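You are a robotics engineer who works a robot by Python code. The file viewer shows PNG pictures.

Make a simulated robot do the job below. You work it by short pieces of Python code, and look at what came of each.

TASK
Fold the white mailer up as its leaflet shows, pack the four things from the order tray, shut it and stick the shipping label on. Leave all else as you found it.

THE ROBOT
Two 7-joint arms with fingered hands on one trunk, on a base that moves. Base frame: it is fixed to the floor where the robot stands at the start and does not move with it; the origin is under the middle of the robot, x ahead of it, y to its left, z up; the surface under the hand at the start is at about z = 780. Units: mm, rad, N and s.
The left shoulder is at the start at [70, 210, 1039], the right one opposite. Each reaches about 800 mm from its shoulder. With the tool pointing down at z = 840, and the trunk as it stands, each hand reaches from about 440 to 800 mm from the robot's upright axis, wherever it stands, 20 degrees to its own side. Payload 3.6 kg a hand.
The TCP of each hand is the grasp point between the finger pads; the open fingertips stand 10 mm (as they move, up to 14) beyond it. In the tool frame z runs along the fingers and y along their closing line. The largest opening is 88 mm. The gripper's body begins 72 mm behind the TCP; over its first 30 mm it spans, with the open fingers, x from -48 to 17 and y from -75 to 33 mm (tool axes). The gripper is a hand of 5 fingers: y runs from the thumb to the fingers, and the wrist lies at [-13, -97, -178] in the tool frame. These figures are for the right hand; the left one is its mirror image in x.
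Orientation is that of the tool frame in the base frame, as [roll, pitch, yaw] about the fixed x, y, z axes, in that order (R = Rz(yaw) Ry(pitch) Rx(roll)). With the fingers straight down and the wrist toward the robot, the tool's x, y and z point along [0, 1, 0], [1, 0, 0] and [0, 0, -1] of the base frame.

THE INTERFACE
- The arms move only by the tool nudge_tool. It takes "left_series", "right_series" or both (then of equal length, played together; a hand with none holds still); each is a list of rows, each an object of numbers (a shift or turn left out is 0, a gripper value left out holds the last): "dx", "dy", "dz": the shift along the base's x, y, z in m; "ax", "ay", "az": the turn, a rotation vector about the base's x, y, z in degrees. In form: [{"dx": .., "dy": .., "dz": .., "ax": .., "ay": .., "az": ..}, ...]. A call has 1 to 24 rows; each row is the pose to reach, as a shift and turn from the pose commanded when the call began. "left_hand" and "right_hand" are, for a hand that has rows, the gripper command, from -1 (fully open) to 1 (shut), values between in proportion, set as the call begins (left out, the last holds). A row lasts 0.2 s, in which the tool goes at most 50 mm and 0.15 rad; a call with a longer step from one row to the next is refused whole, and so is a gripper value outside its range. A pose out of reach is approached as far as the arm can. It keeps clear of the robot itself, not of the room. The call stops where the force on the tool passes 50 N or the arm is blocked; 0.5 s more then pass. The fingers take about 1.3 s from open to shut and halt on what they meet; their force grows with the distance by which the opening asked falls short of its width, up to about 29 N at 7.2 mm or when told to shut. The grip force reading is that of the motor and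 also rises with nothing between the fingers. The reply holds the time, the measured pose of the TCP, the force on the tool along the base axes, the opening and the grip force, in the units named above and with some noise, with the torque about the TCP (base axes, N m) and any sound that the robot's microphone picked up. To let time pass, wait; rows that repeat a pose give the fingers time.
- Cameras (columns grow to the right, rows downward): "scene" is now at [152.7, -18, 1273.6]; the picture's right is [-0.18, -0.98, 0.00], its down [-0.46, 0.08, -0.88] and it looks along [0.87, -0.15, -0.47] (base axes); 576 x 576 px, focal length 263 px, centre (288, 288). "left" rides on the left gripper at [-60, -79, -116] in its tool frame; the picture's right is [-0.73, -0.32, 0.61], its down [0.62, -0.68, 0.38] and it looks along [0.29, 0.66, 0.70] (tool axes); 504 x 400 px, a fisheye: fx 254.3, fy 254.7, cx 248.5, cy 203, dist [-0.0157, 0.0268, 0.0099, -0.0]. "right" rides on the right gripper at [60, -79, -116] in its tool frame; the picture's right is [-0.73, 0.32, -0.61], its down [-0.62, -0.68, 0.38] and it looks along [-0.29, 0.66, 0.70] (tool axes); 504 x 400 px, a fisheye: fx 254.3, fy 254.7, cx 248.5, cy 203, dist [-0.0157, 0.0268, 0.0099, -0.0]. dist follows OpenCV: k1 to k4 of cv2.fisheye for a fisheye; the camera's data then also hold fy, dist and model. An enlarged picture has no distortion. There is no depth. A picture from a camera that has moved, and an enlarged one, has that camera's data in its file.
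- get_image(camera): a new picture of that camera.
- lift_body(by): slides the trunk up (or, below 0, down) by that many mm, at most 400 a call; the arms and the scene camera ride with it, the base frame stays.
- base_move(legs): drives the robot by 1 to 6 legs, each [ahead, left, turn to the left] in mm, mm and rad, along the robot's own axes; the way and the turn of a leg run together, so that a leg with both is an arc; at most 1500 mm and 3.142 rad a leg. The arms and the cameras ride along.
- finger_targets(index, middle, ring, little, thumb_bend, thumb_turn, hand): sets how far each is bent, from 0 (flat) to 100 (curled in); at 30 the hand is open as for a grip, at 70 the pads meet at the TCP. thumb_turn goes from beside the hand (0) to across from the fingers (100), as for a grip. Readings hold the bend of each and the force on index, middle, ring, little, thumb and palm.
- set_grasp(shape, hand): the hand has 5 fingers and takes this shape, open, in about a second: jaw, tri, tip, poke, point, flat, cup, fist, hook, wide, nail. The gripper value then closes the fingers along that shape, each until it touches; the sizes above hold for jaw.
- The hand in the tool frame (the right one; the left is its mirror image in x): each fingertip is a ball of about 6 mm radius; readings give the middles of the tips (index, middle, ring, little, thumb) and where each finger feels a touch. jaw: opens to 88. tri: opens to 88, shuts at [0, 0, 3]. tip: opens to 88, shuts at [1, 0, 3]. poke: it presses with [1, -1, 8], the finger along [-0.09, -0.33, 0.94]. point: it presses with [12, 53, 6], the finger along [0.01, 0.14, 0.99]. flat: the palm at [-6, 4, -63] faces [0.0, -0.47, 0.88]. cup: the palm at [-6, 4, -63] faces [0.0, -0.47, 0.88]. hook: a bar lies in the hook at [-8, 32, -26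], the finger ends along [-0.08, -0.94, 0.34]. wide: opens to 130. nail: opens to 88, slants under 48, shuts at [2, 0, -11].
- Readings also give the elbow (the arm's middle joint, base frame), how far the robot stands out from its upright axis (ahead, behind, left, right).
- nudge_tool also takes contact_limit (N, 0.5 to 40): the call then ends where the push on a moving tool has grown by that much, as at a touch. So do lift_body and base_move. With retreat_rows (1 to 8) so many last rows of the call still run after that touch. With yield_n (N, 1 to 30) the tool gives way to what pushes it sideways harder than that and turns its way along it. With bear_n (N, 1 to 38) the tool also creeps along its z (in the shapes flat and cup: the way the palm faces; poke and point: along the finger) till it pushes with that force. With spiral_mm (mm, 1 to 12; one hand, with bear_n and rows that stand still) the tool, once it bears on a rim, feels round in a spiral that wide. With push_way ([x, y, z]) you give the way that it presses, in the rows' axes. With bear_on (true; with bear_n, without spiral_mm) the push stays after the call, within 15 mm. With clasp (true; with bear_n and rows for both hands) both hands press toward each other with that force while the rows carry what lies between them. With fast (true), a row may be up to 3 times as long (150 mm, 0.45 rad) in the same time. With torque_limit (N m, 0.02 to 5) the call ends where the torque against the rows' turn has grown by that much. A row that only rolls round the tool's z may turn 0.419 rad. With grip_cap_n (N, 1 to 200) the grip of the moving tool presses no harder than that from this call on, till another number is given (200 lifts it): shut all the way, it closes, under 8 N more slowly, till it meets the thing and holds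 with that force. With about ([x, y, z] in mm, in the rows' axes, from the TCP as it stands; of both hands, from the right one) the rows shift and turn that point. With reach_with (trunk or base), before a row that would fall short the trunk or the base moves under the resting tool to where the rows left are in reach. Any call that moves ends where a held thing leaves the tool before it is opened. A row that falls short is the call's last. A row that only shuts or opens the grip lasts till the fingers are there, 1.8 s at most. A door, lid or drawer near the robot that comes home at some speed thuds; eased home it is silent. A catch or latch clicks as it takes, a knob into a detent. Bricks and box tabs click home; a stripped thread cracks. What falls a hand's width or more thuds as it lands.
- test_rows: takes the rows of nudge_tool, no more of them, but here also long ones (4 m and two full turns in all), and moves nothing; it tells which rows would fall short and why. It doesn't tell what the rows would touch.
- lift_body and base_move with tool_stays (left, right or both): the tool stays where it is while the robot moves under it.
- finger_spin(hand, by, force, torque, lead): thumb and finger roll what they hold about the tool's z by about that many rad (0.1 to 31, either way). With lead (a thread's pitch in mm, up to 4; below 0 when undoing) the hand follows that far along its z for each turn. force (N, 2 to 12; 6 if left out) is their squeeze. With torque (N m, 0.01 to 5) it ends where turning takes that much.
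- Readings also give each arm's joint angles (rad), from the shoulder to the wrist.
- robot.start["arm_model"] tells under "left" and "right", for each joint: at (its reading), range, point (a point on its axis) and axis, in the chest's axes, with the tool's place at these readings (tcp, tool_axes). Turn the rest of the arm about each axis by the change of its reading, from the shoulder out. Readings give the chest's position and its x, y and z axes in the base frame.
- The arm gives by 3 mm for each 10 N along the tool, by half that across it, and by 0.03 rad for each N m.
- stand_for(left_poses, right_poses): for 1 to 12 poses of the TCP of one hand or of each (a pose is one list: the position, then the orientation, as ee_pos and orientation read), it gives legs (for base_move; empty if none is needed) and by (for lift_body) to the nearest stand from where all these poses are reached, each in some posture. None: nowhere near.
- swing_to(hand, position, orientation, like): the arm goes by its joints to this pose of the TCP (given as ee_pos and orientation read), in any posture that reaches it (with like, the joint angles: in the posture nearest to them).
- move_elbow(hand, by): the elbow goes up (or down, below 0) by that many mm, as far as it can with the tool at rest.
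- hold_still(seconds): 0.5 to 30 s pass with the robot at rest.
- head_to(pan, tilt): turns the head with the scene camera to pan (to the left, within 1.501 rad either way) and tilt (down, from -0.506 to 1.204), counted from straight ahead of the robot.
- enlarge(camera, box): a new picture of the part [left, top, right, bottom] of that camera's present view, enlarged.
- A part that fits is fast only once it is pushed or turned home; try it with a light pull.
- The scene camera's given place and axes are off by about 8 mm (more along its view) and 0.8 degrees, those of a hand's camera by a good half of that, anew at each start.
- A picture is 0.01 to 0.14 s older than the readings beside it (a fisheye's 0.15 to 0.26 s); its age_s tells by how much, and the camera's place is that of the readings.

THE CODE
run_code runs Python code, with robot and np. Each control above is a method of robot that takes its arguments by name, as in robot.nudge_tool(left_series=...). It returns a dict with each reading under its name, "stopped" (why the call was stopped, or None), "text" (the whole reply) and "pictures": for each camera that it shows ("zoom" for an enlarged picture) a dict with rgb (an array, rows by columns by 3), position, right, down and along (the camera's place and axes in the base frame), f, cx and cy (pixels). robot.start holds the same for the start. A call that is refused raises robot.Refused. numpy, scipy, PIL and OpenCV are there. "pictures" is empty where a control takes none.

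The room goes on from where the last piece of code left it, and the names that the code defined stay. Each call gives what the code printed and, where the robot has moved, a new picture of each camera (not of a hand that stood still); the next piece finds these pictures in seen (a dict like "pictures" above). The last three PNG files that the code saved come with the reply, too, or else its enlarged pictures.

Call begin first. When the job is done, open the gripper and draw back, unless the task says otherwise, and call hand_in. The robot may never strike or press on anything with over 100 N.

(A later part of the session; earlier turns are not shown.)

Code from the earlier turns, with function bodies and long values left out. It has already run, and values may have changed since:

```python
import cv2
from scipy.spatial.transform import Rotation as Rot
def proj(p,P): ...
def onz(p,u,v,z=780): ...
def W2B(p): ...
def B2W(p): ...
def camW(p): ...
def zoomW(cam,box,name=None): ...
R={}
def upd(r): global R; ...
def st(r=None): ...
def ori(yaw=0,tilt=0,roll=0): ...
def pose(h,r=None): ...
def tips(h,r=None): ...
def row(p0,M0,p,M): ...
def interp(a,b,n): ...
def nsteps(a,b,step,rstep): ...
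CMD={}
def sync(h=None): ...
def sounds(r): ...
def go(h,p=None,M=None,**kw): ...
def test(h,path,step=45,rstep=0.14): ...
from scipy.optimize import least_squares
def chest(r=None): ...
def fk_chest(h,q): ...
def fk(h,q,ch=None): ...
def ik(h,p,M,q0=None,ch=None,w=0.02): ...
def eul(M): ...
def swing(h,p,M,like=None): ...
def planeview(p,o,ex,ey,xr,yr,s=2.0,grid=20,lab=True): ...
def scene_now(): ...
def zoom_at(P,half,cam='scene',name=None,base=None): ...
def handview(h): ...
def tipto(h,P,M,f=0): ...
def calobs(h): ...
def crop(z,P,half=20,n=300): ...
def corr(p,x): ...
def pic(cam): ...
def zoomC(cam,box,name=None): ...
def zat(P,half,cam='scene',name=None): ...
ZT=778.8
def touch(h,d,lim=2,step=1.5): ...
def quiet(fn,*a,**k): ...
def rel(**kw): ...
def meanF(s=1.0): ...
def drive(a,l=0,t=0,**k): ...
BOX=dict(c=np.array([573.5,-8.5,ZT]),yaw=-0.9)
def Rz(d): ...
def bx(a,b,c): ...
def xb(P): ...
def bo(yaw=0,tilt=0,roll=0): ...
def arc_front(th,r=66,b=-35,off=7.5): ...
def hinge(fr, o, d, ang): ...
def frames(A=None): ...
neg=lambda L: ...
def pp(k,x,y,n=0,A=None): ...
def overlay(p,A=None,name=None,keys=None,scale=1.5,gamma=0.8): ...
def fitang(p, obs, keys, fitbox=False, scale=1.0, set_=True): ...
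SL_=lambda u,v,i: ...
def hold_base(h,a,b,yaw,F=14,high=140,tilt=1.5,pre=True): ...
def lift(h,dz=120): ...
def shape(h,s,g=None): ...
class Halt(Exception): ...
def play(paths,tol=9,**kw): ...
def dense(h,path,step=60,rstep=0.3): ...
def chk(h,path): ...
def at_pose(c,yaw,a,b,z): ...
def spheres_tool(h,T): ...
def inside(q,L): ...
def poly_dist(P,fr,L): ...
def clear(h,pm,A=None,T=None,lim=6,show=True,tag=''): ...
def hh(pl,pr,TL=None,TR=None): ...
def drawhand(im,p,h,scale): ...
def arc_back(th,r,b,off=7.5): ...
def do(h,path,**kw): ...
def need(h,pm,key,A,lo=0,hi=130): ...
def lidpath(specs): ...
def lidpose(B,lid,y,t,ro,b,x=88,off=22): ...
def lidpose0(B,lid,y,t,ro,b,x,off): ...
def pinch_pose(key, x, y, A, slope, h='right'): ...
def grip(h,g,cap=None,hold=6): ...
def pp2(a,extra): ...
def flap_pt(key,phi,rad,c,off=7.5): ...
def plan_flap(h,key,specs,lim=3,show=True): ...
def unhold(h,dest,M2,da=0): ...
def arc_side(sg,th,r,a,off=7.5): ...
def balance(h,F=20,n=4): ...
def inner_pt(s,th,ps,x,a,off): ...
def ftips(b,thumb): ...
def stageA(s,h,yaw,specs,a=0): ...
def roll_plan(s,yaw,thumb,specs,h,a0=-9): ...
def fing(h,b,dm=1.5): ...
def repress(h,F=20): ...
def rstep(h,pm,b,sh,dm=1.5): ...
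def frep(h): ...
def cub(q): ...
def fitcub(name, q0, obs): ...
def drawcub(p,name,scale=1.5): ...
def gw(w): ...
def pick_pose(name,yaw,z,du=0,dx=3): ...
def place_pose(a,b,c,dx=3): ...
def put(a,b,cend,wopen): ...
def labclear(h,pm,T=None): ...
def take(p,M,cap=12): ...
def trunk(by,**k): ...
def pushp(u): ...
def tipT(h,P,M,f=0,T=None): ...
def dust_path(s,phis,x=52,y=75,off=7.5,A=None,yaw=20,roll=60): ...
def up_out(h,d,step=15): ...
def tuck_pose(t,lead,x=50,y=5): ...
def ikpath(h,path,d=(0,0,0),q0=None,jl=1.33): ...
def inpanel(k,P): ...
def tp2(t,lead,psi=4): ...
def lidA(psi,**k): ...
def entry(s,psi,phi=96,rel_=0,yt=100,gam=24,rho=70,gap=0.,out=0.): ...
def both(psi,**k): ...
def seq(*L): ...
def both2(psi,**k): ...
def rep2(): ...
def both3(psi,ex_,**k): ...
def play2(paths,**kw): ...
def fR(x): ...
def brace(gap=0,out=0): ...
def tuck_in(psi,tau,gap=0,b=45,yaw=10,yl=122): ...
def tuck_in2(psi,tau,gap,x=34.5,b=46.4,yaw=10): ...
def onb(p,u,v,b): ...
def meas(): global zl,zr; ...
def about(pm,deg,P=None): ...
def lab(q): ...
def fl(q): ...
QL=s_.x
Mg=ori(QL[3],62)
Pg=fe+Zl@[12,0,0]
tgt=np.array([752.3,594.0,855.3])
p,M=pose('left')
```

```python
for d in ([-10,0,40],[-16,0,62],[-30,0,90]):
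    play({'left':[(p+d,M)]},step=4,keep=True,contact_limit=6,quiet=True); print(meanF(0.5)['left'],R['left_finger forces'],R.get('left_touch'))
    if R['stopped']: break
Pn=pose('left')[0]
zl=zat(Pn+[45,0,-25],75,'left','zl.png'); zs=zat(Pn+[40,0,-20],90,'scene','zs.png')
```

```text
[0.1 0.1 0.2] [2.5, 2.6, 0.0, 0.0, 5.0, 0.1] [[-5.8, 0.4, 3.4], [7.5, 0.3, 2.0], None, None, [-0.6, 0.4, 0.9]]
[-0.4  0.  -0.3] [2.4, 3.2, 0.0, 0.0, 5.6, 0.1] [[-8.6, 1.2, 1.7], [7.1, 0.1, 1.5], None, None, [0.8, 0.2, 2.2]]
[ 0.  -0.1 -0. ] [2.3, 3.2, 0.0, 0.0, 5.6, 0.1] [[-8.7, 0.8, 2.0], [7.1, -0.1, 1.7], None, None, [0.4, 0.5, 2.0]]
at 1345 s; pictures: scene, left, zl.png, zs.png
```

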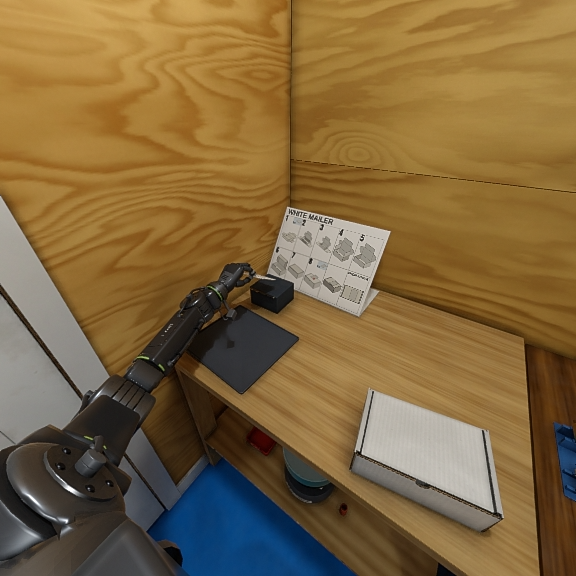

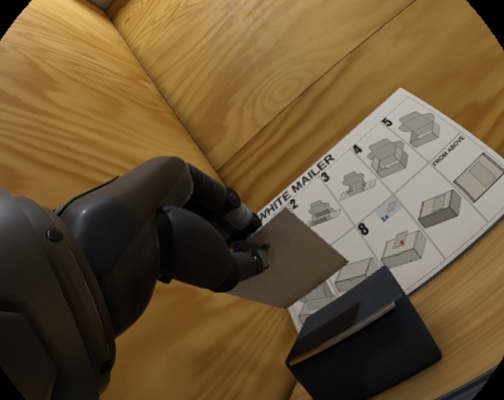

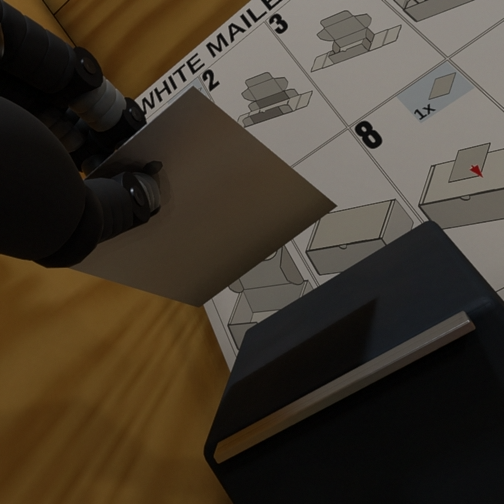

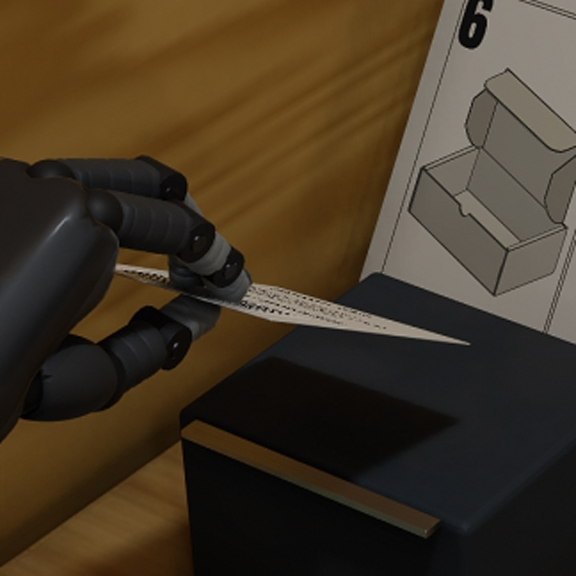

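```python
LL,LW=114.6,75.6
LC={k:np.array([sx*LL/2,sy*LW/2,0]) for k,(sx,sy) in dict(LF=(-1,1),RF=(-1,-1),RB=(1,-1),LB=(1,1)).items()}
def fitlab(obs,P0,R0):
    def un(x): return P0+x[:3],Rot.from_rotvec(x[3:]).as_matrix()@R0
    def f(x):
        P,Rm=un(x); return np.concatenate([(proj(p,P+Rm@LC[k])-[u,v])*np.linalg.norm(P-p['position'])/p['f'] for k,p,u,v in obs])
    s=least_squares(f,np.zeros(6)); print('res',s.fun.round(1)); return un(s.x)
p,M=pose('left'); R0=np.column_stack([M[:,2],M[:,0],M[:,1]])
Pl,Rl=fitlab([('RF',zl,193,86),('RB',zl,337,206),('LB',zl,203,306),('RB',zs,471,344),('RF',zs,275,321),('LF',zs,114,267),('LB',zs,274,286)],p+M[:,2]*47,R0)
LT=(M.T@(Pl-p),M.T@Rl); print(LT[0].round(1)); print(LT[1].round(3)); print({k:(M.T@(Pl+Rl@v-p)).round(1) for k,v in LC.items()})
```

```text
res [  4.5   0.1   1.8   0.2   0.5   0.9   1.6  -1.4   3.   -1.7 -12.2  -3.2   2.7   0.1]
[ 4.6 -3.8 48.9]
[[ 0.   1.   0.1]
 [-0.1 -0.1  1. ]
 [ 1.  -0.   0.1]]
{'LF': array([40.7, -2.3, -9.4]), 'RF': array([-34.6,   3.3,  -7. ]), 'RB': array([-31.5,  -5.3, 107.2]), 'LB': array([ 43.8, -10.9, 104.8])}
at 1345 s; pictures: none, as the robot has not moved
```

```python
do('left',[(np.array([660,540,965.]),ori(2,62)),(np.array([620,330,965.]),ori(5,62))],step=15)
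print(R['left_finger forces'])
drive(-72,-101,0); upd(robot.head_to(pan=0.15,tilt=0.72)); st()
Pn=pose('left')[0]
zb=zat(bx(0,0,60),150,'scene','zb.png')
```

```text
left hand would fall short: row 3, 4, 5, 6, 7, 8, 9, 10, 11, 12, 13, 14 (row 3: the arm is stretched; short by 6.0 mm and 0.314 rad; no clear posture reaches the last pose from here; it does with the base 200.0 mm ahead and 0.0 to the left and the trunk moved by -300.0; with reach_with the robot looks for a place from which the rows are in reach)
Traceback (most recent call last):
  File "code224", line 1, in <module>
    do('left',[(np.array([660,540,965.]),ori(2,62)),(np.array([620,330,965.]),ori(5,62))],step=15)
    ~~^^^^^^^^^^^^^^^^^^^^^^^^^^^^^^^^^^^^^^^^^^^^^^^^^^^^^^^^^^^^^^^^^^^^^^^^^^^^^^^^^^^^^^^^^^^^
  File "code51", line 4, in do
    if not chk(h,path): raise Halt('not in reach')
                        ^^^^^^^^^^^^^^^^^^^^^^^^^^
Halt: not in reach
at 1345 s; pictures: scene
```

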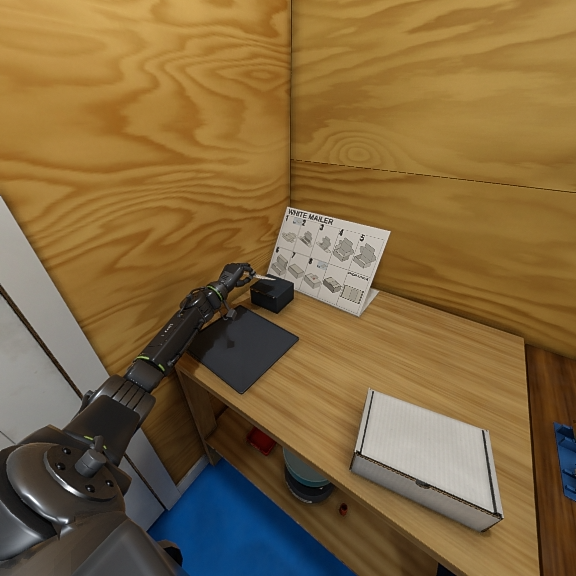

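```python
R0=np.array([[0,1,0],[1,0,0],[0,0,-1.]]).T
print(np.degrees(np.linalg.norm(Rot.from_matrix(ori(QL[3],62)@pose('left')[1].T).as_rotvec())), np.abs(ori(QL[3],62)-Mg).max())
assert np.abs(ori(QL[3],62)-Mg).max()<1e-6
do('left',[(np.array([660,540,965.]),ori(2,62)),(np.array([620,330,965.]),ori(5,62))],step=15)
print(R['left_finger forces'])
drive(-72,-101,0); upd(robot.head_to(pan=0.15,tilt=0.72)); st()
zb=zat(bx(0,0,60),150,'scene','zb.png')
```

```text
0.3074140648002224 0.0
[2.5, 2.7, 0.1, 0.0, 5.4, 0.0]
base W [  8.8 -57.2] -0.05729577951308237 None
t=1352.5 stop=None
 left: W[543.5 225.9 966.5] F[ 0.2  0.4 -0.3] w=2.4 tri ff=[2.7, 2.6, 0.0, 0.0, 5.4, 0.0] elb[ 70.1 307.6 888.4]
 right: W[ 422.8 -375.2  909.1] F[ 0.5 -1.3  0.2] w=46.2 jaw ff=[0.1, 0.1, 0.1, 0.0, 0.0, 0.0] elb[  98.3 -575.5 1146.1]
at 1352 s; pictures: scene, right, left, zb.png
```

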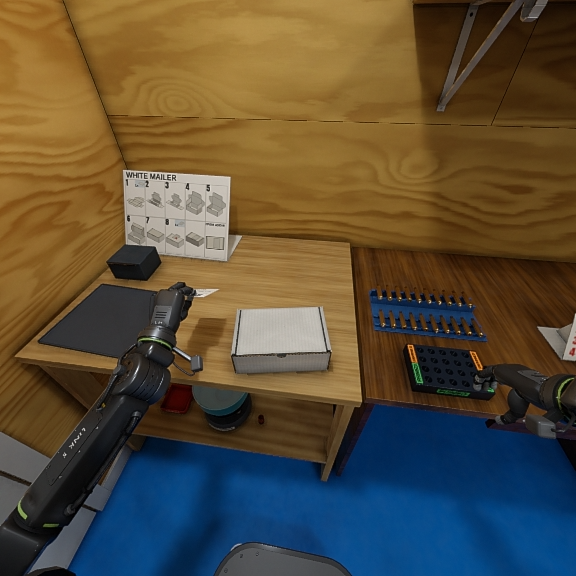

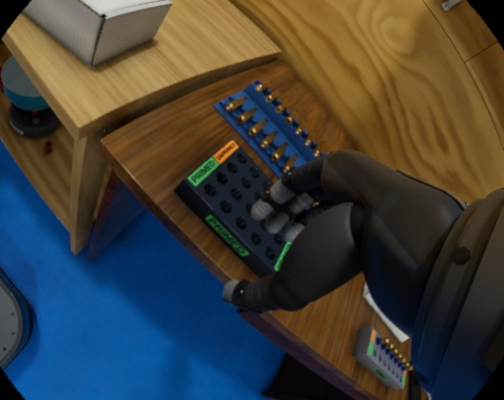

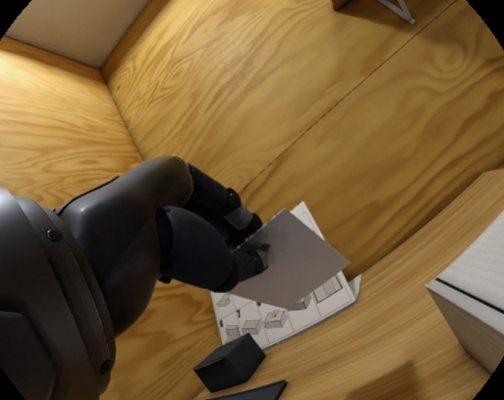

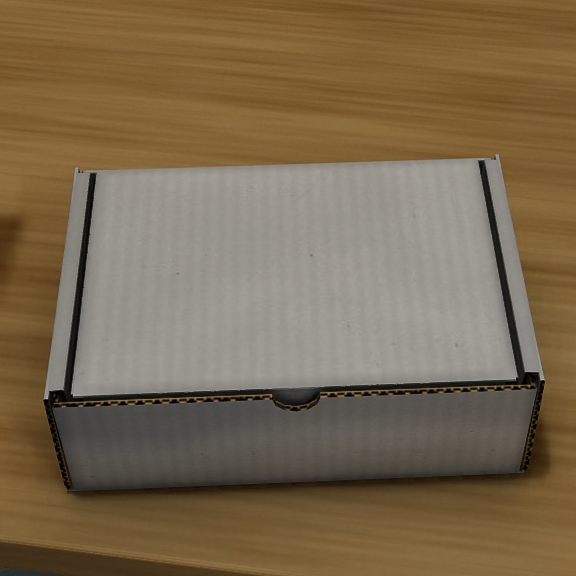

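```python
fitang(zb,[('lid',141.5,103,73,396),('lid',141.5,-103,518,380),('F',78,-110.5,54,405),('F',78,110.5,538,387),('F',0,110.5,521,472),('F',0,-110.5,73,491),('F',67,0,296,408),('lid',0,102,96,173),('lid',0,-102,478,160)],['F','B','lid'],fitbox=True)
Z=Rz(BOX['yaw'])
ML_=bo(-1.5,64)
hov=(bx(-48,-24,81+68),ML_)
do('left',[(bx(-55,90,170),bo(-3,63)),hov],step=15); print(R['left_finger forces'])
shape('right','poke'); print(R['right_fingertips'])
do('right',[(np.array([500,-250,960.]),bo(40,0,15)),(bx(45,-150,150),bo(60,0,20))],step=25); st()
Pn=pose('left')[0]
zs=zat(bx(0,-20,110),130,'scene','zs.png'); zl=zat(bx(0,-20,115),85,'left','zl.png'); zr=zat(bx(0,-20,115),100,'right','zr.png')
```

```text
{'F': 87.7, 'B': 91.7, 'lid': 88.7} {'c': array([569.6,  27.9, 778.8]), 'yaw': np.float64(11.512700405516137)} res [-0.6  0.4  0.4 -0.2 -0.   0.1 -0.6 -0.3 -1.4  0.3  1.2  0.   0.7  0.4  1.5 -0.3 -1.3  0.3]
[2.5, 2.7, 0.0, 0.0, 5.3, 0.0]
[[1.5, -0.2, 1.6], [-7.9, -2.9, -39.6], [-21.5, -6.2, -45.7], [-30.7, -6.4, -51.1], [4.8, -1.6, -34.3]]
right hand would fall short: row 7 (row 7: joint 6 at its end (1 is at the shoulder); short by 5.0 mm and 0.017 rad; no clear posture reaches the last pose from here; it does with the base 100.0 mm ahead and 0.0 to the left; it does with the tool turned by [0.017, -0.506, -0.122] rad about the base axes; with reach_with the robot looks for a place from which the rows are in reach)
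Traceback (most recent call last):
  File "code226", line 7, in <module>
    do('right',[(np.array([500,-250,960.]),bo(40,0,15)),(bx(45,-150,150),bo(60,0,20))],step=25); st()
    ~~^^^^^^^^^^^^^^^^^^^^^^^^^^^^^^^^^^^^^^^^^^^^^^^^^^^^^^^^^^^^^^^^^^^^^^^^^^^^^^^^^^^^^^^^^
  File "code51", line 4, in do
    if not chk(h,path): raise Halt('not in reach')
                        ^^^^^^^^^^^^^^^^^^^^^^^^^^
Halt: not in reach
at 1359 s; pictures: scene, right, left
```

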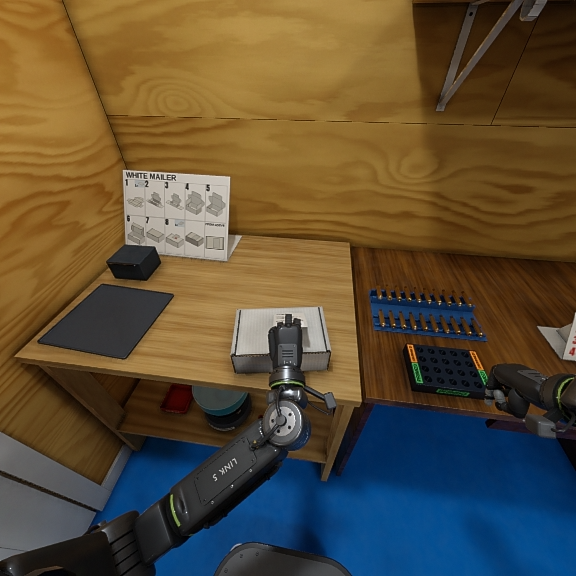

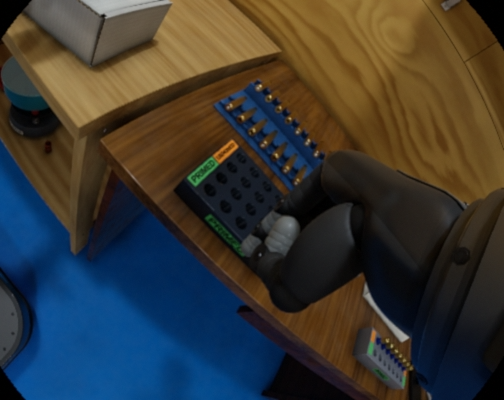

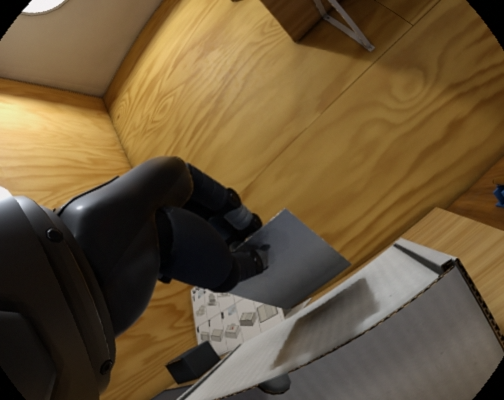

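```python
MR_=bo(38,12)
pressR=tipto('right',bx(48,-22,89),MR_,0); viewR=tipto('right',bx(45,-135,135),MR_,0)
fin=(bx(-48,-24,97),ML_)
print(hh(fin,pressR),hh(hov,viewR)); clear('right',pressR,lim=12)
print(chk('right',[(np.array([500,-250,950.]),bo(20,5)),viewR,(pressR[0]+[0,0,30],MR_),pressR]))
do('right',[(np.array([500,-250,950.]),bo(20,5)),viewR],step=25); st()
zs=zat(bx(0,-20,110),130,'scene','zs.png'); zl=zat(bx(0,-20,115),85,'left','zl.png'); zr=zat(bx(0,-20,115),100,'right','zr.png')
```

```text
(19, 'indexP', 'cam') (106, 'indexP', 'cam')
 right lid/index:2
True
t=1363.5 stop=None
 left: W[527.8  -3.6 928.1] F[ 0.4  0.3 -1.6] w=2.4 tri ff=[2.7, 2.4, 0.0, 0.0, 5.3, 0.0] elb[135.5 184.4 852.2]
 right: W[642.9 -96.6 915.4] F[-0.5 -0.5  0.3] w=0.1 poke ff=[0.0, 0.0, 0.0, 0.0, 0.0, 0.0] elb[ 356.3 -397.5 1153.3]
at 1364 s; pictures: scene, right, zs.png, zl.png, zr.png
```

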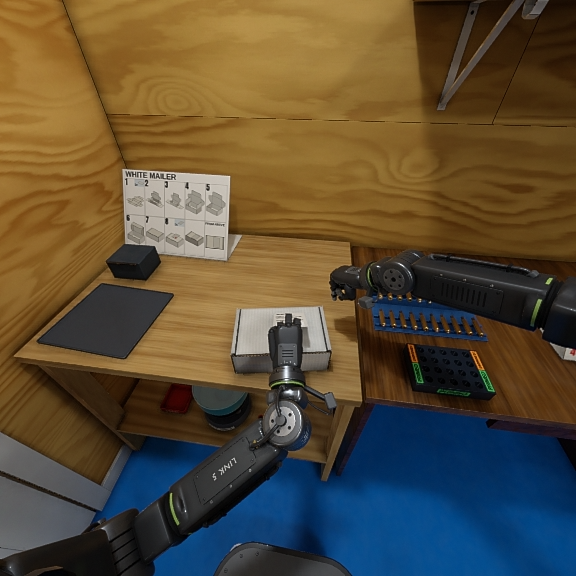

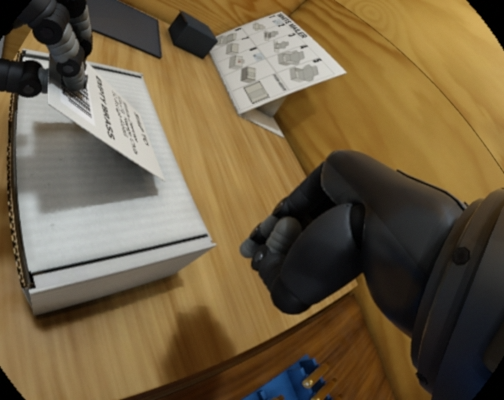

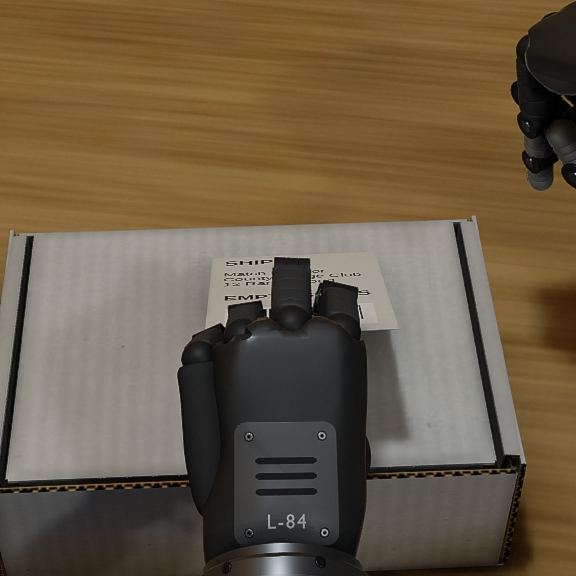

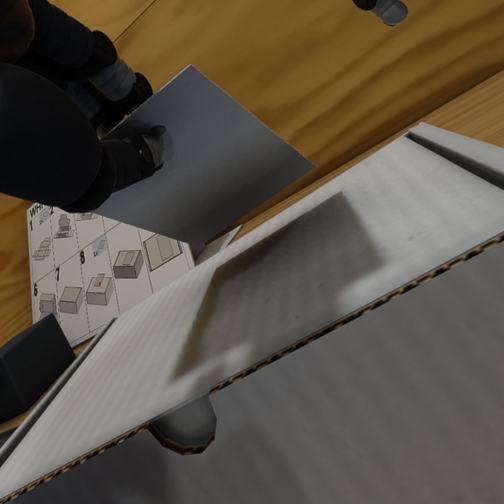

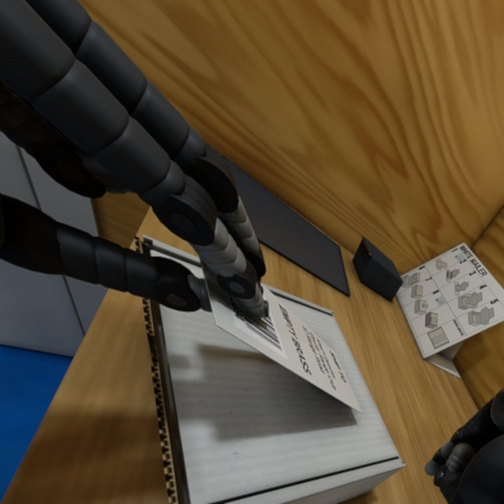

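```python
p,M=pose('left')
Pl,Rl=fitlab([('LB',zs,213,258),('RB',zs,376,252),('RF',zs,399,328),('RF',zl,190,64),('RB',zl,316,167),('LB',zl,196,244),('RF',zr,215,326),('RB',zr,363,412)],p+M@LT[0],M@LT[1])
LT=(M.T@(Pl-p),M.T@Rl); print(LT[0].round(1)); print(np.array2string(LT[1],precision=3))
print({k:xb(Pl+Rl@v).round(1).tolist() for k,v in LC.items()}); print({k:(M.T@(Pl+Rl@v-p)).round(1).tolist() for k,v in LC.items()})
Rb=Z.T@Rl; print('yaw',np.degrees(np.arctan2(Rb[1,0],Rb[0,0])),'pitch',np.degrees(np.arcsin(Rb[2,0])),'roll',np.degrees(np.arcsin(Rb[2,1])), 'edge yaw',np.degrees(np.arctan2(-Rb[0,1],Rb[1,1])))
print(xb(tips('left'))[[0,1,4]].round(1), 'lid top',xb(pp('lid',10,0,-1.5))[2],xb(pp('lid',130,0,-1.5))[2])
```

```text
res [-0.5 -1.5 -1.6 -1.5 -0.  -1.9  0.1 -0.4  0.6 -0.   0.9  1.3 -1.   0.4 -0.6  1.1]
[ 2.1 -5.3 45. ]
[[ 0.003  1.     0.023]
 [-0.098 -0.022  0.995]
 [ 0.995 -0.005  0.098]]
{'LF': [-57.6, 17.5, 154.3], 'RF': [-58.2, -58.1, 155.4], 'RB': [39.3, -59.7, 95.2], 'LB': [39.9, 15.9, 94.1]}
{'LF': [39.8, -0.6, -12.3], 'RF': [-35.8, 1.1, -11.9], 'RB': [-35.5, -10.1, 102.2], 'LB': [40.1, -11.8, 101.8]}
yaw -0.9348705389608951 pitch -31.680389073927476 roll -0.8066659571344009 edge yaw -0.43700566810842334
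[[-44.  -29.3 151.9]
 [-43.2 -14.4 151.8]
 [-48.8 -22.6 144.1]] lid top 80.8958199323905 80.05806869663512
at 1364 s; pictures: none, as the robot has not moved
```

```python
Mh=Rz(0.6)@pose('left')[1]
def servo(h,tgt,M,n=3,tol=1.0):
    for k in range(n):
        e=tgt-pose(h)[0]
        if np.linalg.norm(e)<tol: break
        play({h:[(CMD[h][0]+e*0.8,M)]},step=3,keep=True,quiet=True,hold=2)
    return (tgt-pose(h)[0]).round(1)
farT=LT[0]+LT[1]@[LL/2,0,0]
t0=bx(57.3,-20,80.9+4)-Mh@farT
sync('left'); play({'left':[(t0,Mh)]},step=5,hold=2); print(servo('left',t0,Mh))
p,M=pose('left'); print({k:xb(p+M@(LT[0]+LT[1]@v)).round(1).tolist() for k,v in LC.items()})
zs=zat(bx(0,-20,100),130,'scene','zs.png'); zr=zat(bx(30,-20,90),70,'right','zr.png')
```

```text
[-0.8 -0.4 -0.4]
{'LF': [-39.4, 18.7, 144.9], 'RF': [-39.4, -56.9, 146.0], 'RB': [58.2, -57.8, 85.9], 'LB': [58.2, 17.8, 84.8]}
at 1368 s; pictures: scene, left, zs.png, zr.png
```

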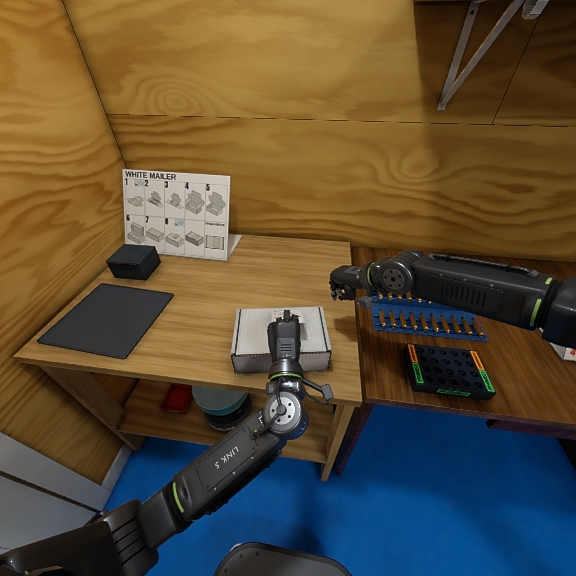

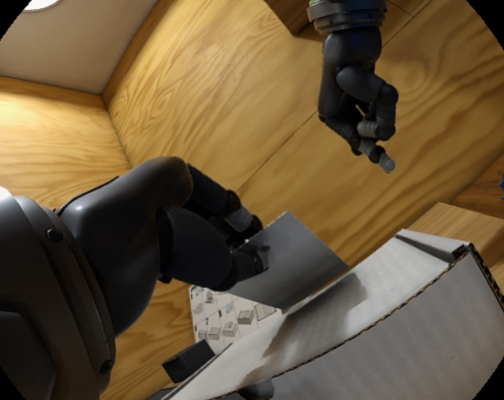

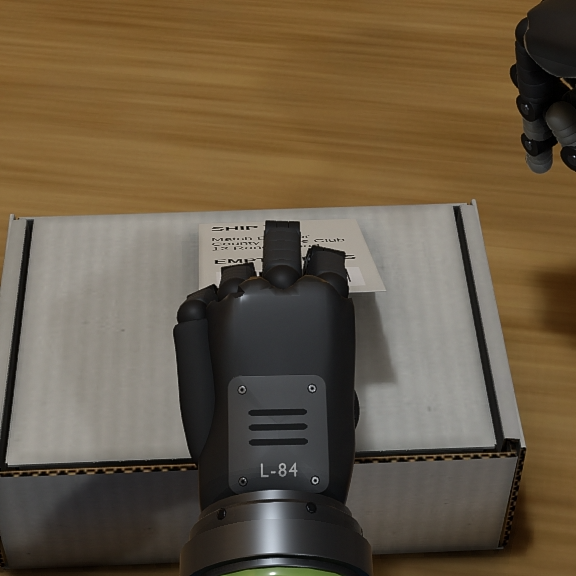

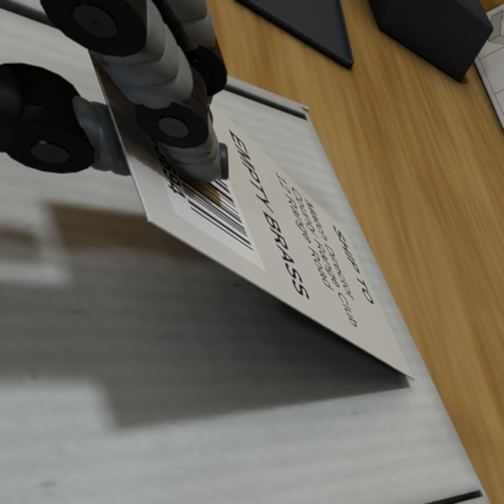

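```python
print('label',[xb(onz(zs,u,v,ZT+85)).round(1) for u,v in [(199,223),(357,219)]])
print('lid corners',[xb(onz(zs,u,v,ZT+80.5)).round(1) for u,v in [(33,219),(454,206),(6,465),(497,447)]])
print('right cam',xb(onz(zr,414,379,ZT+85)).round(1))
pinT=np.array([0,0,2.]); p,M=pose('left'); Lp=np.linalg.norm((farT-pinT)[1:]); print(Lp)
pin0=xb(p+M@pinT); print(pin0)
def lay(h,afar=57.3,b=None): 
    return (bx(afar-np.sqrt(Lp**2-h*h),pin0[1] if b is None else b,80.9+h)-Mh@pinT,Mh)
for h in (52,40,30,20,15): print(h,xb(lay(h)[0]).round(1))
clear('left',lay(14),lim=12)
```

```text
label [array([58.8, 22.2, 85. ]), array([ 58.1, -54.4,  85. ])]
lid corners [array([ 69.4, 103.4,  80.5]), array([  69.2, -103.7,   80.5]), array([-72.2, 102.8,  80.5]), array([ -72.7, -102.3,   80.5])]
right cam [ 60.4 -54.1  85. ]
100.57244111430846
[-26.9 -21.3 139. ]
52 [-30.6 -21.3 133.8]
40 [-36.8 -21.3 121.8]
30 [-40.5 -21.3 111.8]
20 [-43.1 -21.3 101.8]
15 [-43.9 -21.3  96.8]
 left F/thumb:-1 lid/thumb:1 tuck/thumb:1 F/thumbP:6 lid/thumbP:11 tuck/thumbP:11
at 1368 s; pictures: none, as the robot has not moved
```

```python
bt=pin0[1]-3.8
Mh=Rot.from_rotvec((Z@[0,1,0])*np.radians(1.5)).as_matrix()@Mh
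print(np.degrees(np.arcsin(Mh[2,2])))
t1=lay(57.5,56.3,bt); play({'left':[t1]},step=2,keep=True,hold=2); print(servo('left',*t1,tol=0.8))
off=CMD['left'][0]-pose('left')[0]
for h in (50,42,34):
    q=lay(h,56.3,bt); play({'left':[(q[0]+off*0.5,Mh)]},step=2,keep=True,quiet=True,contact_limit=3); print(h,xb(pose('left')[0]).round(1),xb(q[0]).round(1),R['left_finger forces'],B2W(R['left_wrist_force']))
    if R['stopped']: break
zs=zat(bx(0,-20,100),130,'scene','zs.png'); zr=zat(bx(10,-20,90),80,'right','zr.png')
```

```text
-27.58095919128347
[ 2.7 -0.2  0.1]
50 [-31.4 -25.2 132.9] [-32.7 -25.1 131.8] [2.7, 2.7, 0.1, 0.1, 5.7, 0.0] [-0.3  0.5 -0.6]
42 [-35.4 -25.5 124.6] [-36.9 -25.1 123.8] [2.8, 3.0, 0.1, 0.1, 5.6, 0.0] [-0.2 -0.2  0. ]
34 [-39.8 -25.6 116.3] [-40.1 -25.1 115.8] [2.8, 3.0, 0.1, 0.0, 5.7, 0.0] [0.9 0.1 0.3]
at 1376 s; pictures: scene, left, zs.png, zr.png
```

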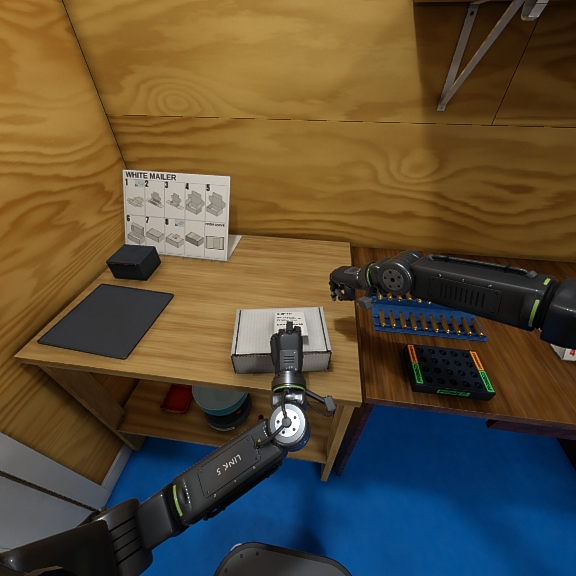

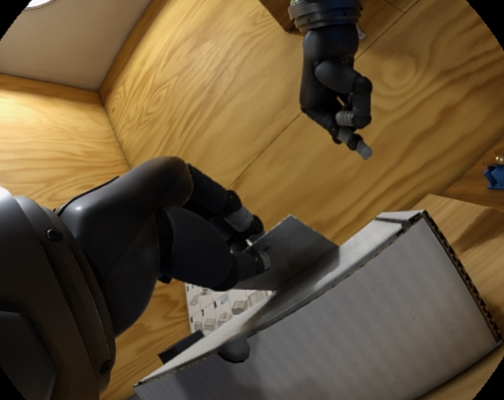

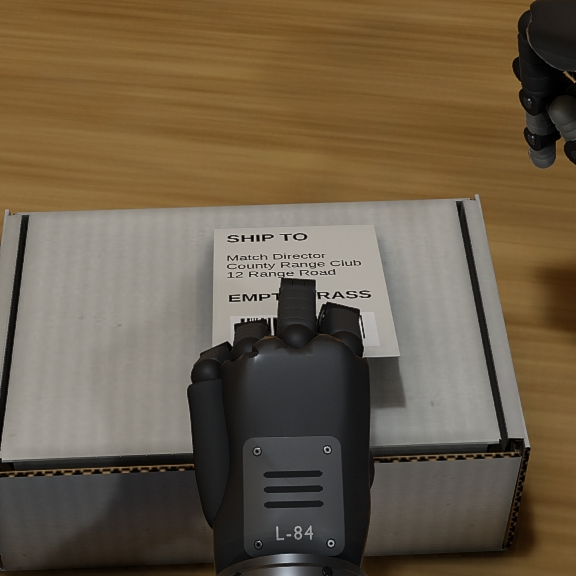

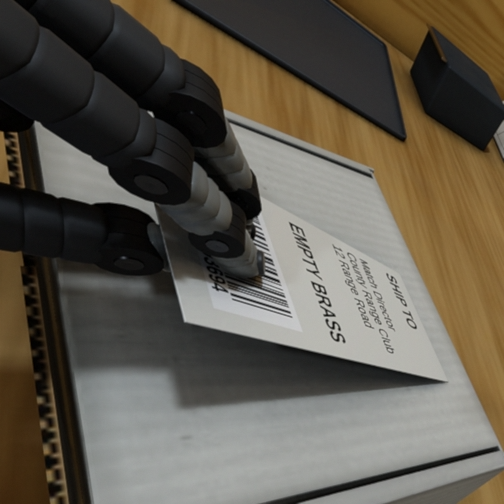

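```python
print('label',[xb(onz(zs,u,v,ZT+81)).round(1) for u,v in [(215,229),(374,224)]])
print('lid corners',[xb(onz(zs,u,v,ZT+80.5)).round(1) for u,v in [(29,215),(457,201),(1,460),(501,439)]])
print('front top',[xb(onz(zs,u,v,ZT+79.5)).round(1) for u,v in [(60,472),(450,457)]])
z1=zat(bx(-72,-95,80),30,'scene','z1.png'); z2=zat(bx(-72,-95,80),35,'right','z2.png'); z3=zat(bx(-72,-60,82),40,'left','z3.png')
```

```text
label [array([55.5, 14. , 81. ]), array([ 55.4, -61.9,  81. ])]
lid corners [array([ 69.1, 103.1,  80.5]), array([  69.4, -103.8,   80.5]), array([-69.7, 103.1,  80.5]), array([ -68.8, -103.1,   80.5])]
front top [array([-75.8,  78.8,  79.5]), array([-76. , -80.9,  79.5])]
at 1376 s; pictures: z1.png, z2.png, z3.png
```

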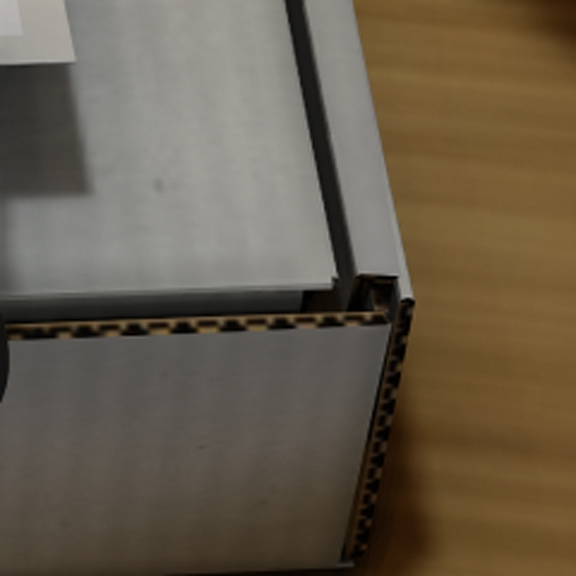

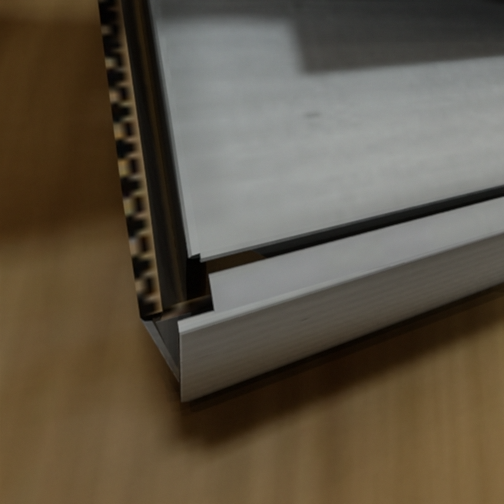

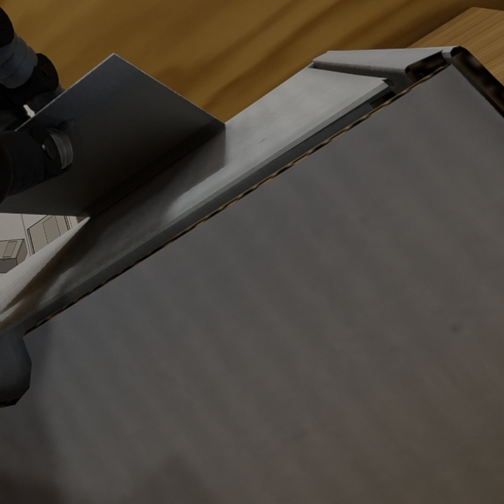

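```python
p,M=pose('left')
Pl,Rl=fitlab([('LB',zs,215,229),('RB',zs,374,224),('RF',zs,399,356),('RF',zr,185,322),('RB',zr,447,381),('RF',z3,114,54),('RB',z3,226,125)],Pl,Rl)
def replab(Pl,Rl):
    Rb=Z.T@Rl; print({k:xb(Pl+Rl@v).round(1).tolist() for k,v in LC.items()}); print('centre',xb(Pl).round(1),'yaw',np.degrees(np.arctan2(Rb[1,0],Rb[0,0])).round(1),'pitch',np.degrees(np.arcsin(Rb[2,0])).round(1),'roll',np.degrees(np.arcsin(Rb[2,1])).round(1))
replab(Pl,Rl); print((M.T@(Pl-p)).round(1), R.get('left_touch'), meanF(1.0)['left'])
```

```text
res [-0.5  0.  -1.3 -0.9 -1.1 -3.6 -1.4  1.6 -0.6  0.9 -0.5  0.4  0.9 -0.9]
{'LF': [-48.6, 16.1, 116.0], 'RF': [-49.0, -59.5, 117.8], 'RB': [58.8, -60.9, 78.9], 'LB': [59.2, 14.6, 77.1]}
centre [  5.1 -22.4  97.4] yaw -0.8 pitch -19.8 roll -1.4
[ 3.7  3.7 48.5] [[-7.5, 0.0, 3.5], [6.6, -1.1, 3.4], None, None, [0.2, -1.1, 1.1]] [0.2 0.1 0.2]
at 1377 s; pictures: scene
```

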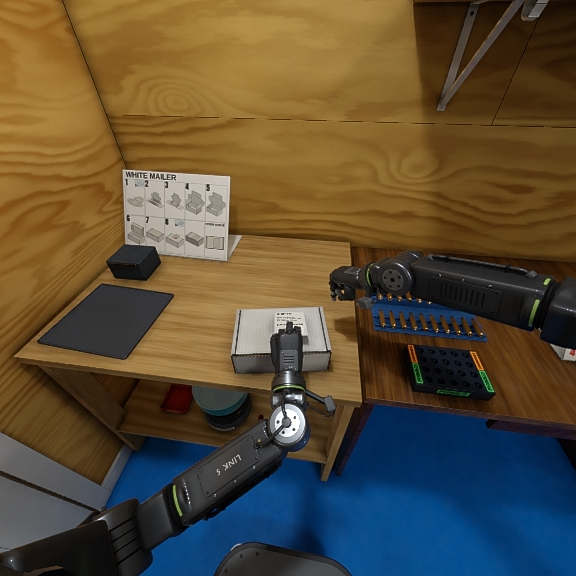

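```python
z1=zat(bx(52,-45,81),28,'right','z1.png'); z2=zat(bx(55,-22,81),45,'scene','z2.png'); z3=zat(bx(55,-25,81),45,'left','z3.png')
```

```text
at 1377 s; pictures: z1.png, z2.png, z3.png
```

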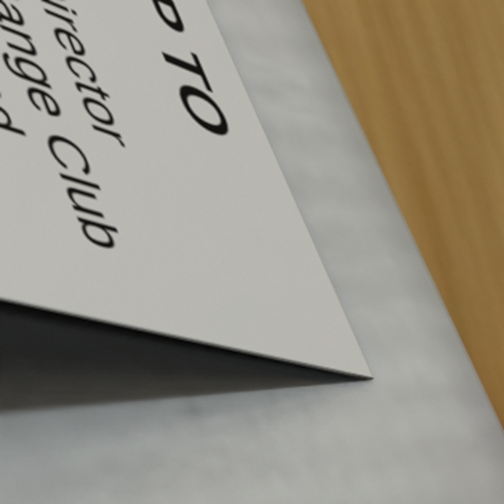

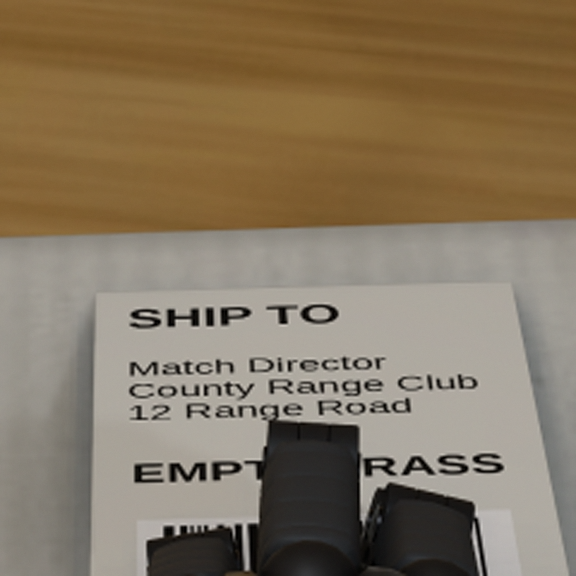

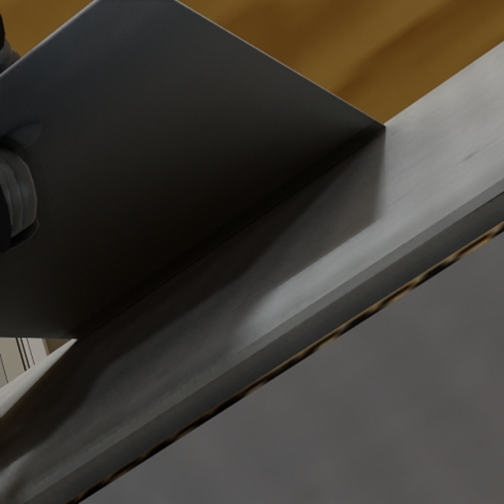

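```python
za=zat(bx(-72,-95,80),35,'right','za.png')
upd(robot.hold_still(seconds=6))
zb_=zat(bx(-72,-95,80),35,'right','zb.png')
d=np.abs(cv2.GaussianBlur(za['rgb'].astype(float),(5,5),0)-cv2.GaussianBlur(zb_['rgb'].astype(float),(5,5),0)).mean(2); print(d.max(),(d>25).sum())
```

```text
43.416666666666664 9
at 1383 s; pictures: scene, za.png, zb.png
```

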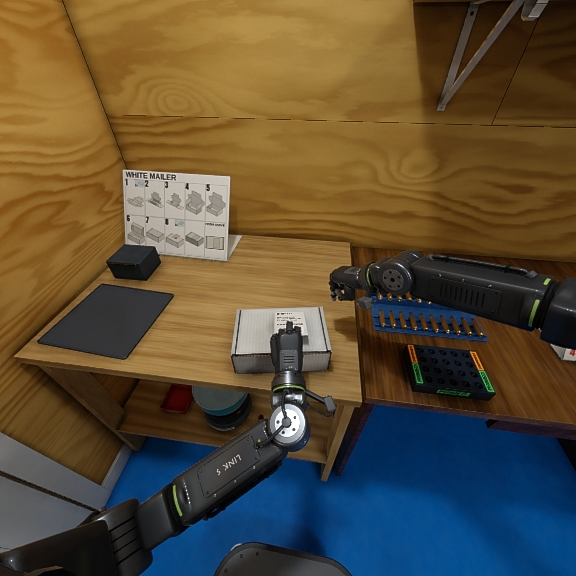

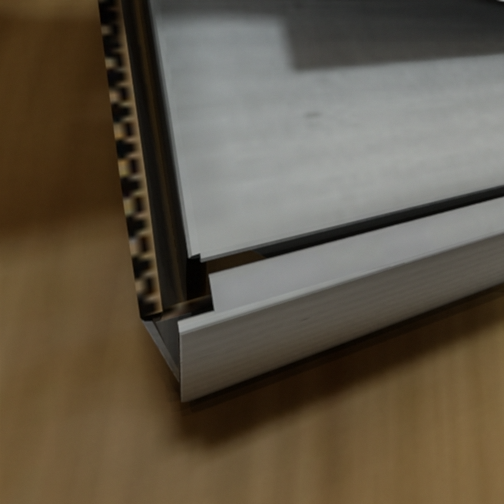

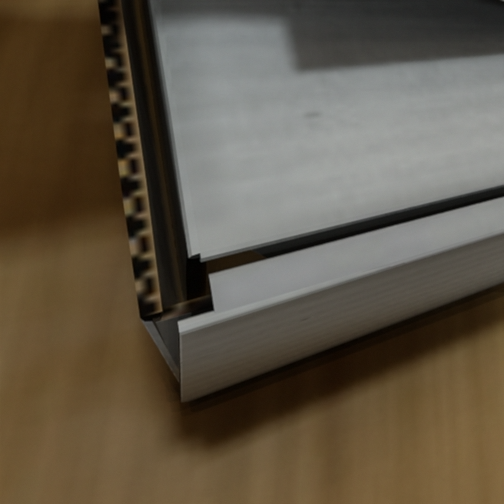

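```python
bt+=2.5
for h in (30,23,18):
    q=lay(h,55.8,bt); play2({'left':[(q[0]+off*0.5,Mh)]},step=1.5,keep=True,quiet=True,contact_limit=2.5); print(h,xb(pose('left')[0]).round(1),xb(q[0]).round(1),R['left_finger forces'],B2W(R['left_wrist_force']),R.get('left_touch'))
    if R['stopped']: break
zs=zat(bx(0,-20,90),130,'scene','zs.png'); zr=zat(bx(0,-20,90),85,'right','zr.png'); zl=zat(bx(-40,-20,90),50,'left','zl.png')
```

```text
30 [-40.9 -23.3 114.1] [-42.  -22.6 111.8] [3.2, 3.0, 0.1, 0.0, 6.1, 0.1] [0.8 0.4 0.6] [[-8.1, -0.1, 4.3], [7.2, 0.1, 3.7], None, None, [-0.4, -1.0, 2.1]]
23 [-42.3 -23.  104.4] [-43.9 -22.6 104.8] [3.4, 3.2, 0.1, 0.1, 6.4, 0.0] [-0.6  0.3  0. ] [[-8.2, -0.3, 4.5], [6.6, 0.4, 3.5], None, None, [-0.1, -0.8, 1.5]]
18 [-43.3 -23.2 101. ] [-44.9 -22.6  99.8] [3.4, 3.8, 0.0, 0.0, 6.9, 0.0] [-0.1 -0.  -0.1] [[-7.6, 0.4, 3.7], [7.3, -0.3, 4.0], None, None, [0.1, -1.1, 1.0]]
at 1386 s; pictures: scene, left, zs.png, zr.png, zl.png
```

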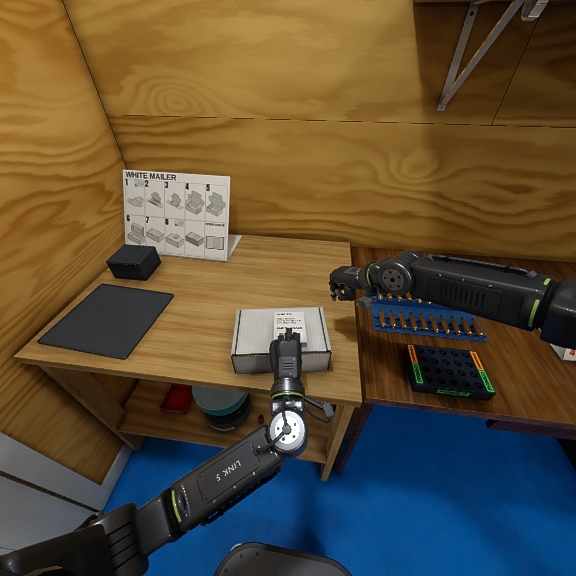

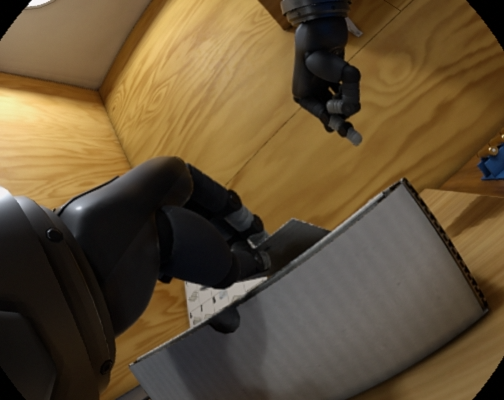

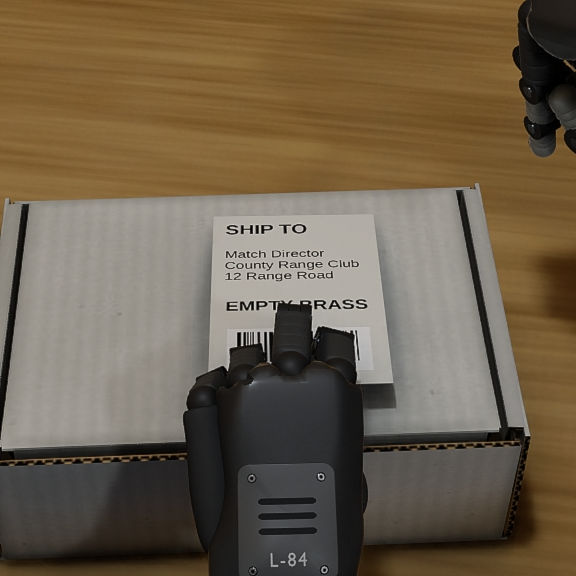

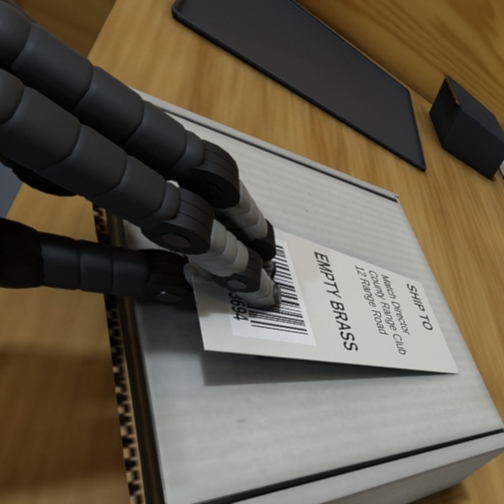

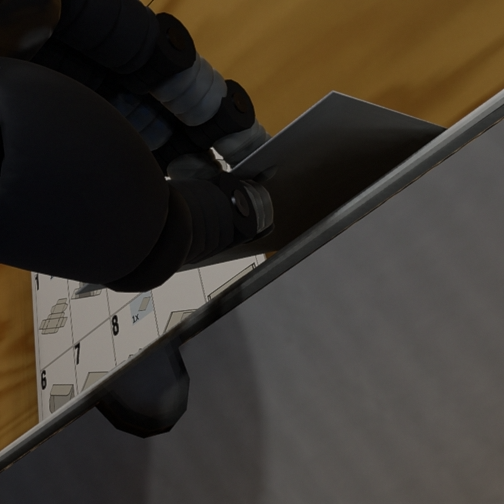

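```python
P_=[xb(onz(zs,u,v,ZT+c)) for u,v,c in [(213,216,81),(373,214,81),(393,383,103),(209,370,99)]]; print(np.round(P_,1))
print('lid corners',[xb(onz(zs,u,v,ZT+c)).round(1) for u,v,c in [(29,204,80.5),(457,189,80.5),(1,449,83),(501,430,83)]])
Pl,Rl=fitlab([('LB',zs,213,216),('RB',zs,373,214),('RF',zs,393,383),('RF',zr,205,350),('RB',zr,459,372),('RF',zl,333,92)],Pl,Rl); replab(Pl,Rl)
print([xb(onz(zr,u,v,ZT+c)).round(1) for u,v,c in [(205,350,103),(459,372,81),(204,385,82),(253,494,82),(497,427,81)]])
```

```text
[[ 56.8  15.   81. ]
 [ 54.7 -61.3  81. ]
 [-60.9 -57.5 103. ]
 [-47.8  17.4  99. ]]
lid corners [array([ 69.1, 103.2,  80.5]), array([  70.1, -103.8,   80.5]), array([-71.5, 102.7,  83. ]), array([ -71.6, -102.3,   83. ])]
res [ 0.2 -0.  -0.9 -1.2 -1.6 -2.3 -0.9  1.6 -0.6  1.  -0.4 -0.1]
{'LF': [-53.3, 18.8, 97.4], 'RF': [-55.6, -56.8, 99.5], 'RB': [57.3, -60.6, 80.2], 'LB': [59.6, 14.9, 78.1]}
centre [  2.  -20.9  88.8] yaw -2.0 pitch -9.7 roll -1.6
[array([-55.6, -58.3, 103. ]), array([ 57.9, -59.9,  81. ]), array([-55.2, -59.2,  82. ]), array([ -49.4, -104.8,   82. ]), array([  67.1, -102.6,   81. ])]
at 1386 s; pictures: none, as the robot has not moved
```

```python
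TLo=np.array(R['left_fingertips']); TLo[0]=[-7,26,3]; TLo[1]=[7,26,3]
for yaw,tilt,roll in [(60,0,0),(55,0,0),(55,5,0),(50,0,0),(45,0,0),(40,-5,0),(60,10,0),(70,10,-10)]:
    Mq=bo(yaw,tilt,roll); q=tipto('right',bx(47,-22,89),Mq,0)
    print(yaw,tilt,roll,hh(pose('left'),q,TL=TLo.tolist()),test('right',dense('right',[(q[0]+[0,0,35],Mq),q])).split('\n')[0][:110])
```

```text
60 0 0 (48, 'index', 'thumbP') every row is in reach
55 0 0 (44, 'index', 'thumbP') every row is in reach
55 5 0 (40, 'indexP', 'cam') every row is in reach
50 0 0 (40, 'index', 'thumbP') every row is in reach
45 0 0 (36, 'index', 'thumbP') every row is in reach
40 -5 0 (36, 'index', 'thumbP') every row is in reach
60 10 0 (46, 'indexP', 'cam') every row is in reach
70 10 -10 (45, 'indexP', 'cam') every row is in reach
at 1386 s; pictures: scene
```

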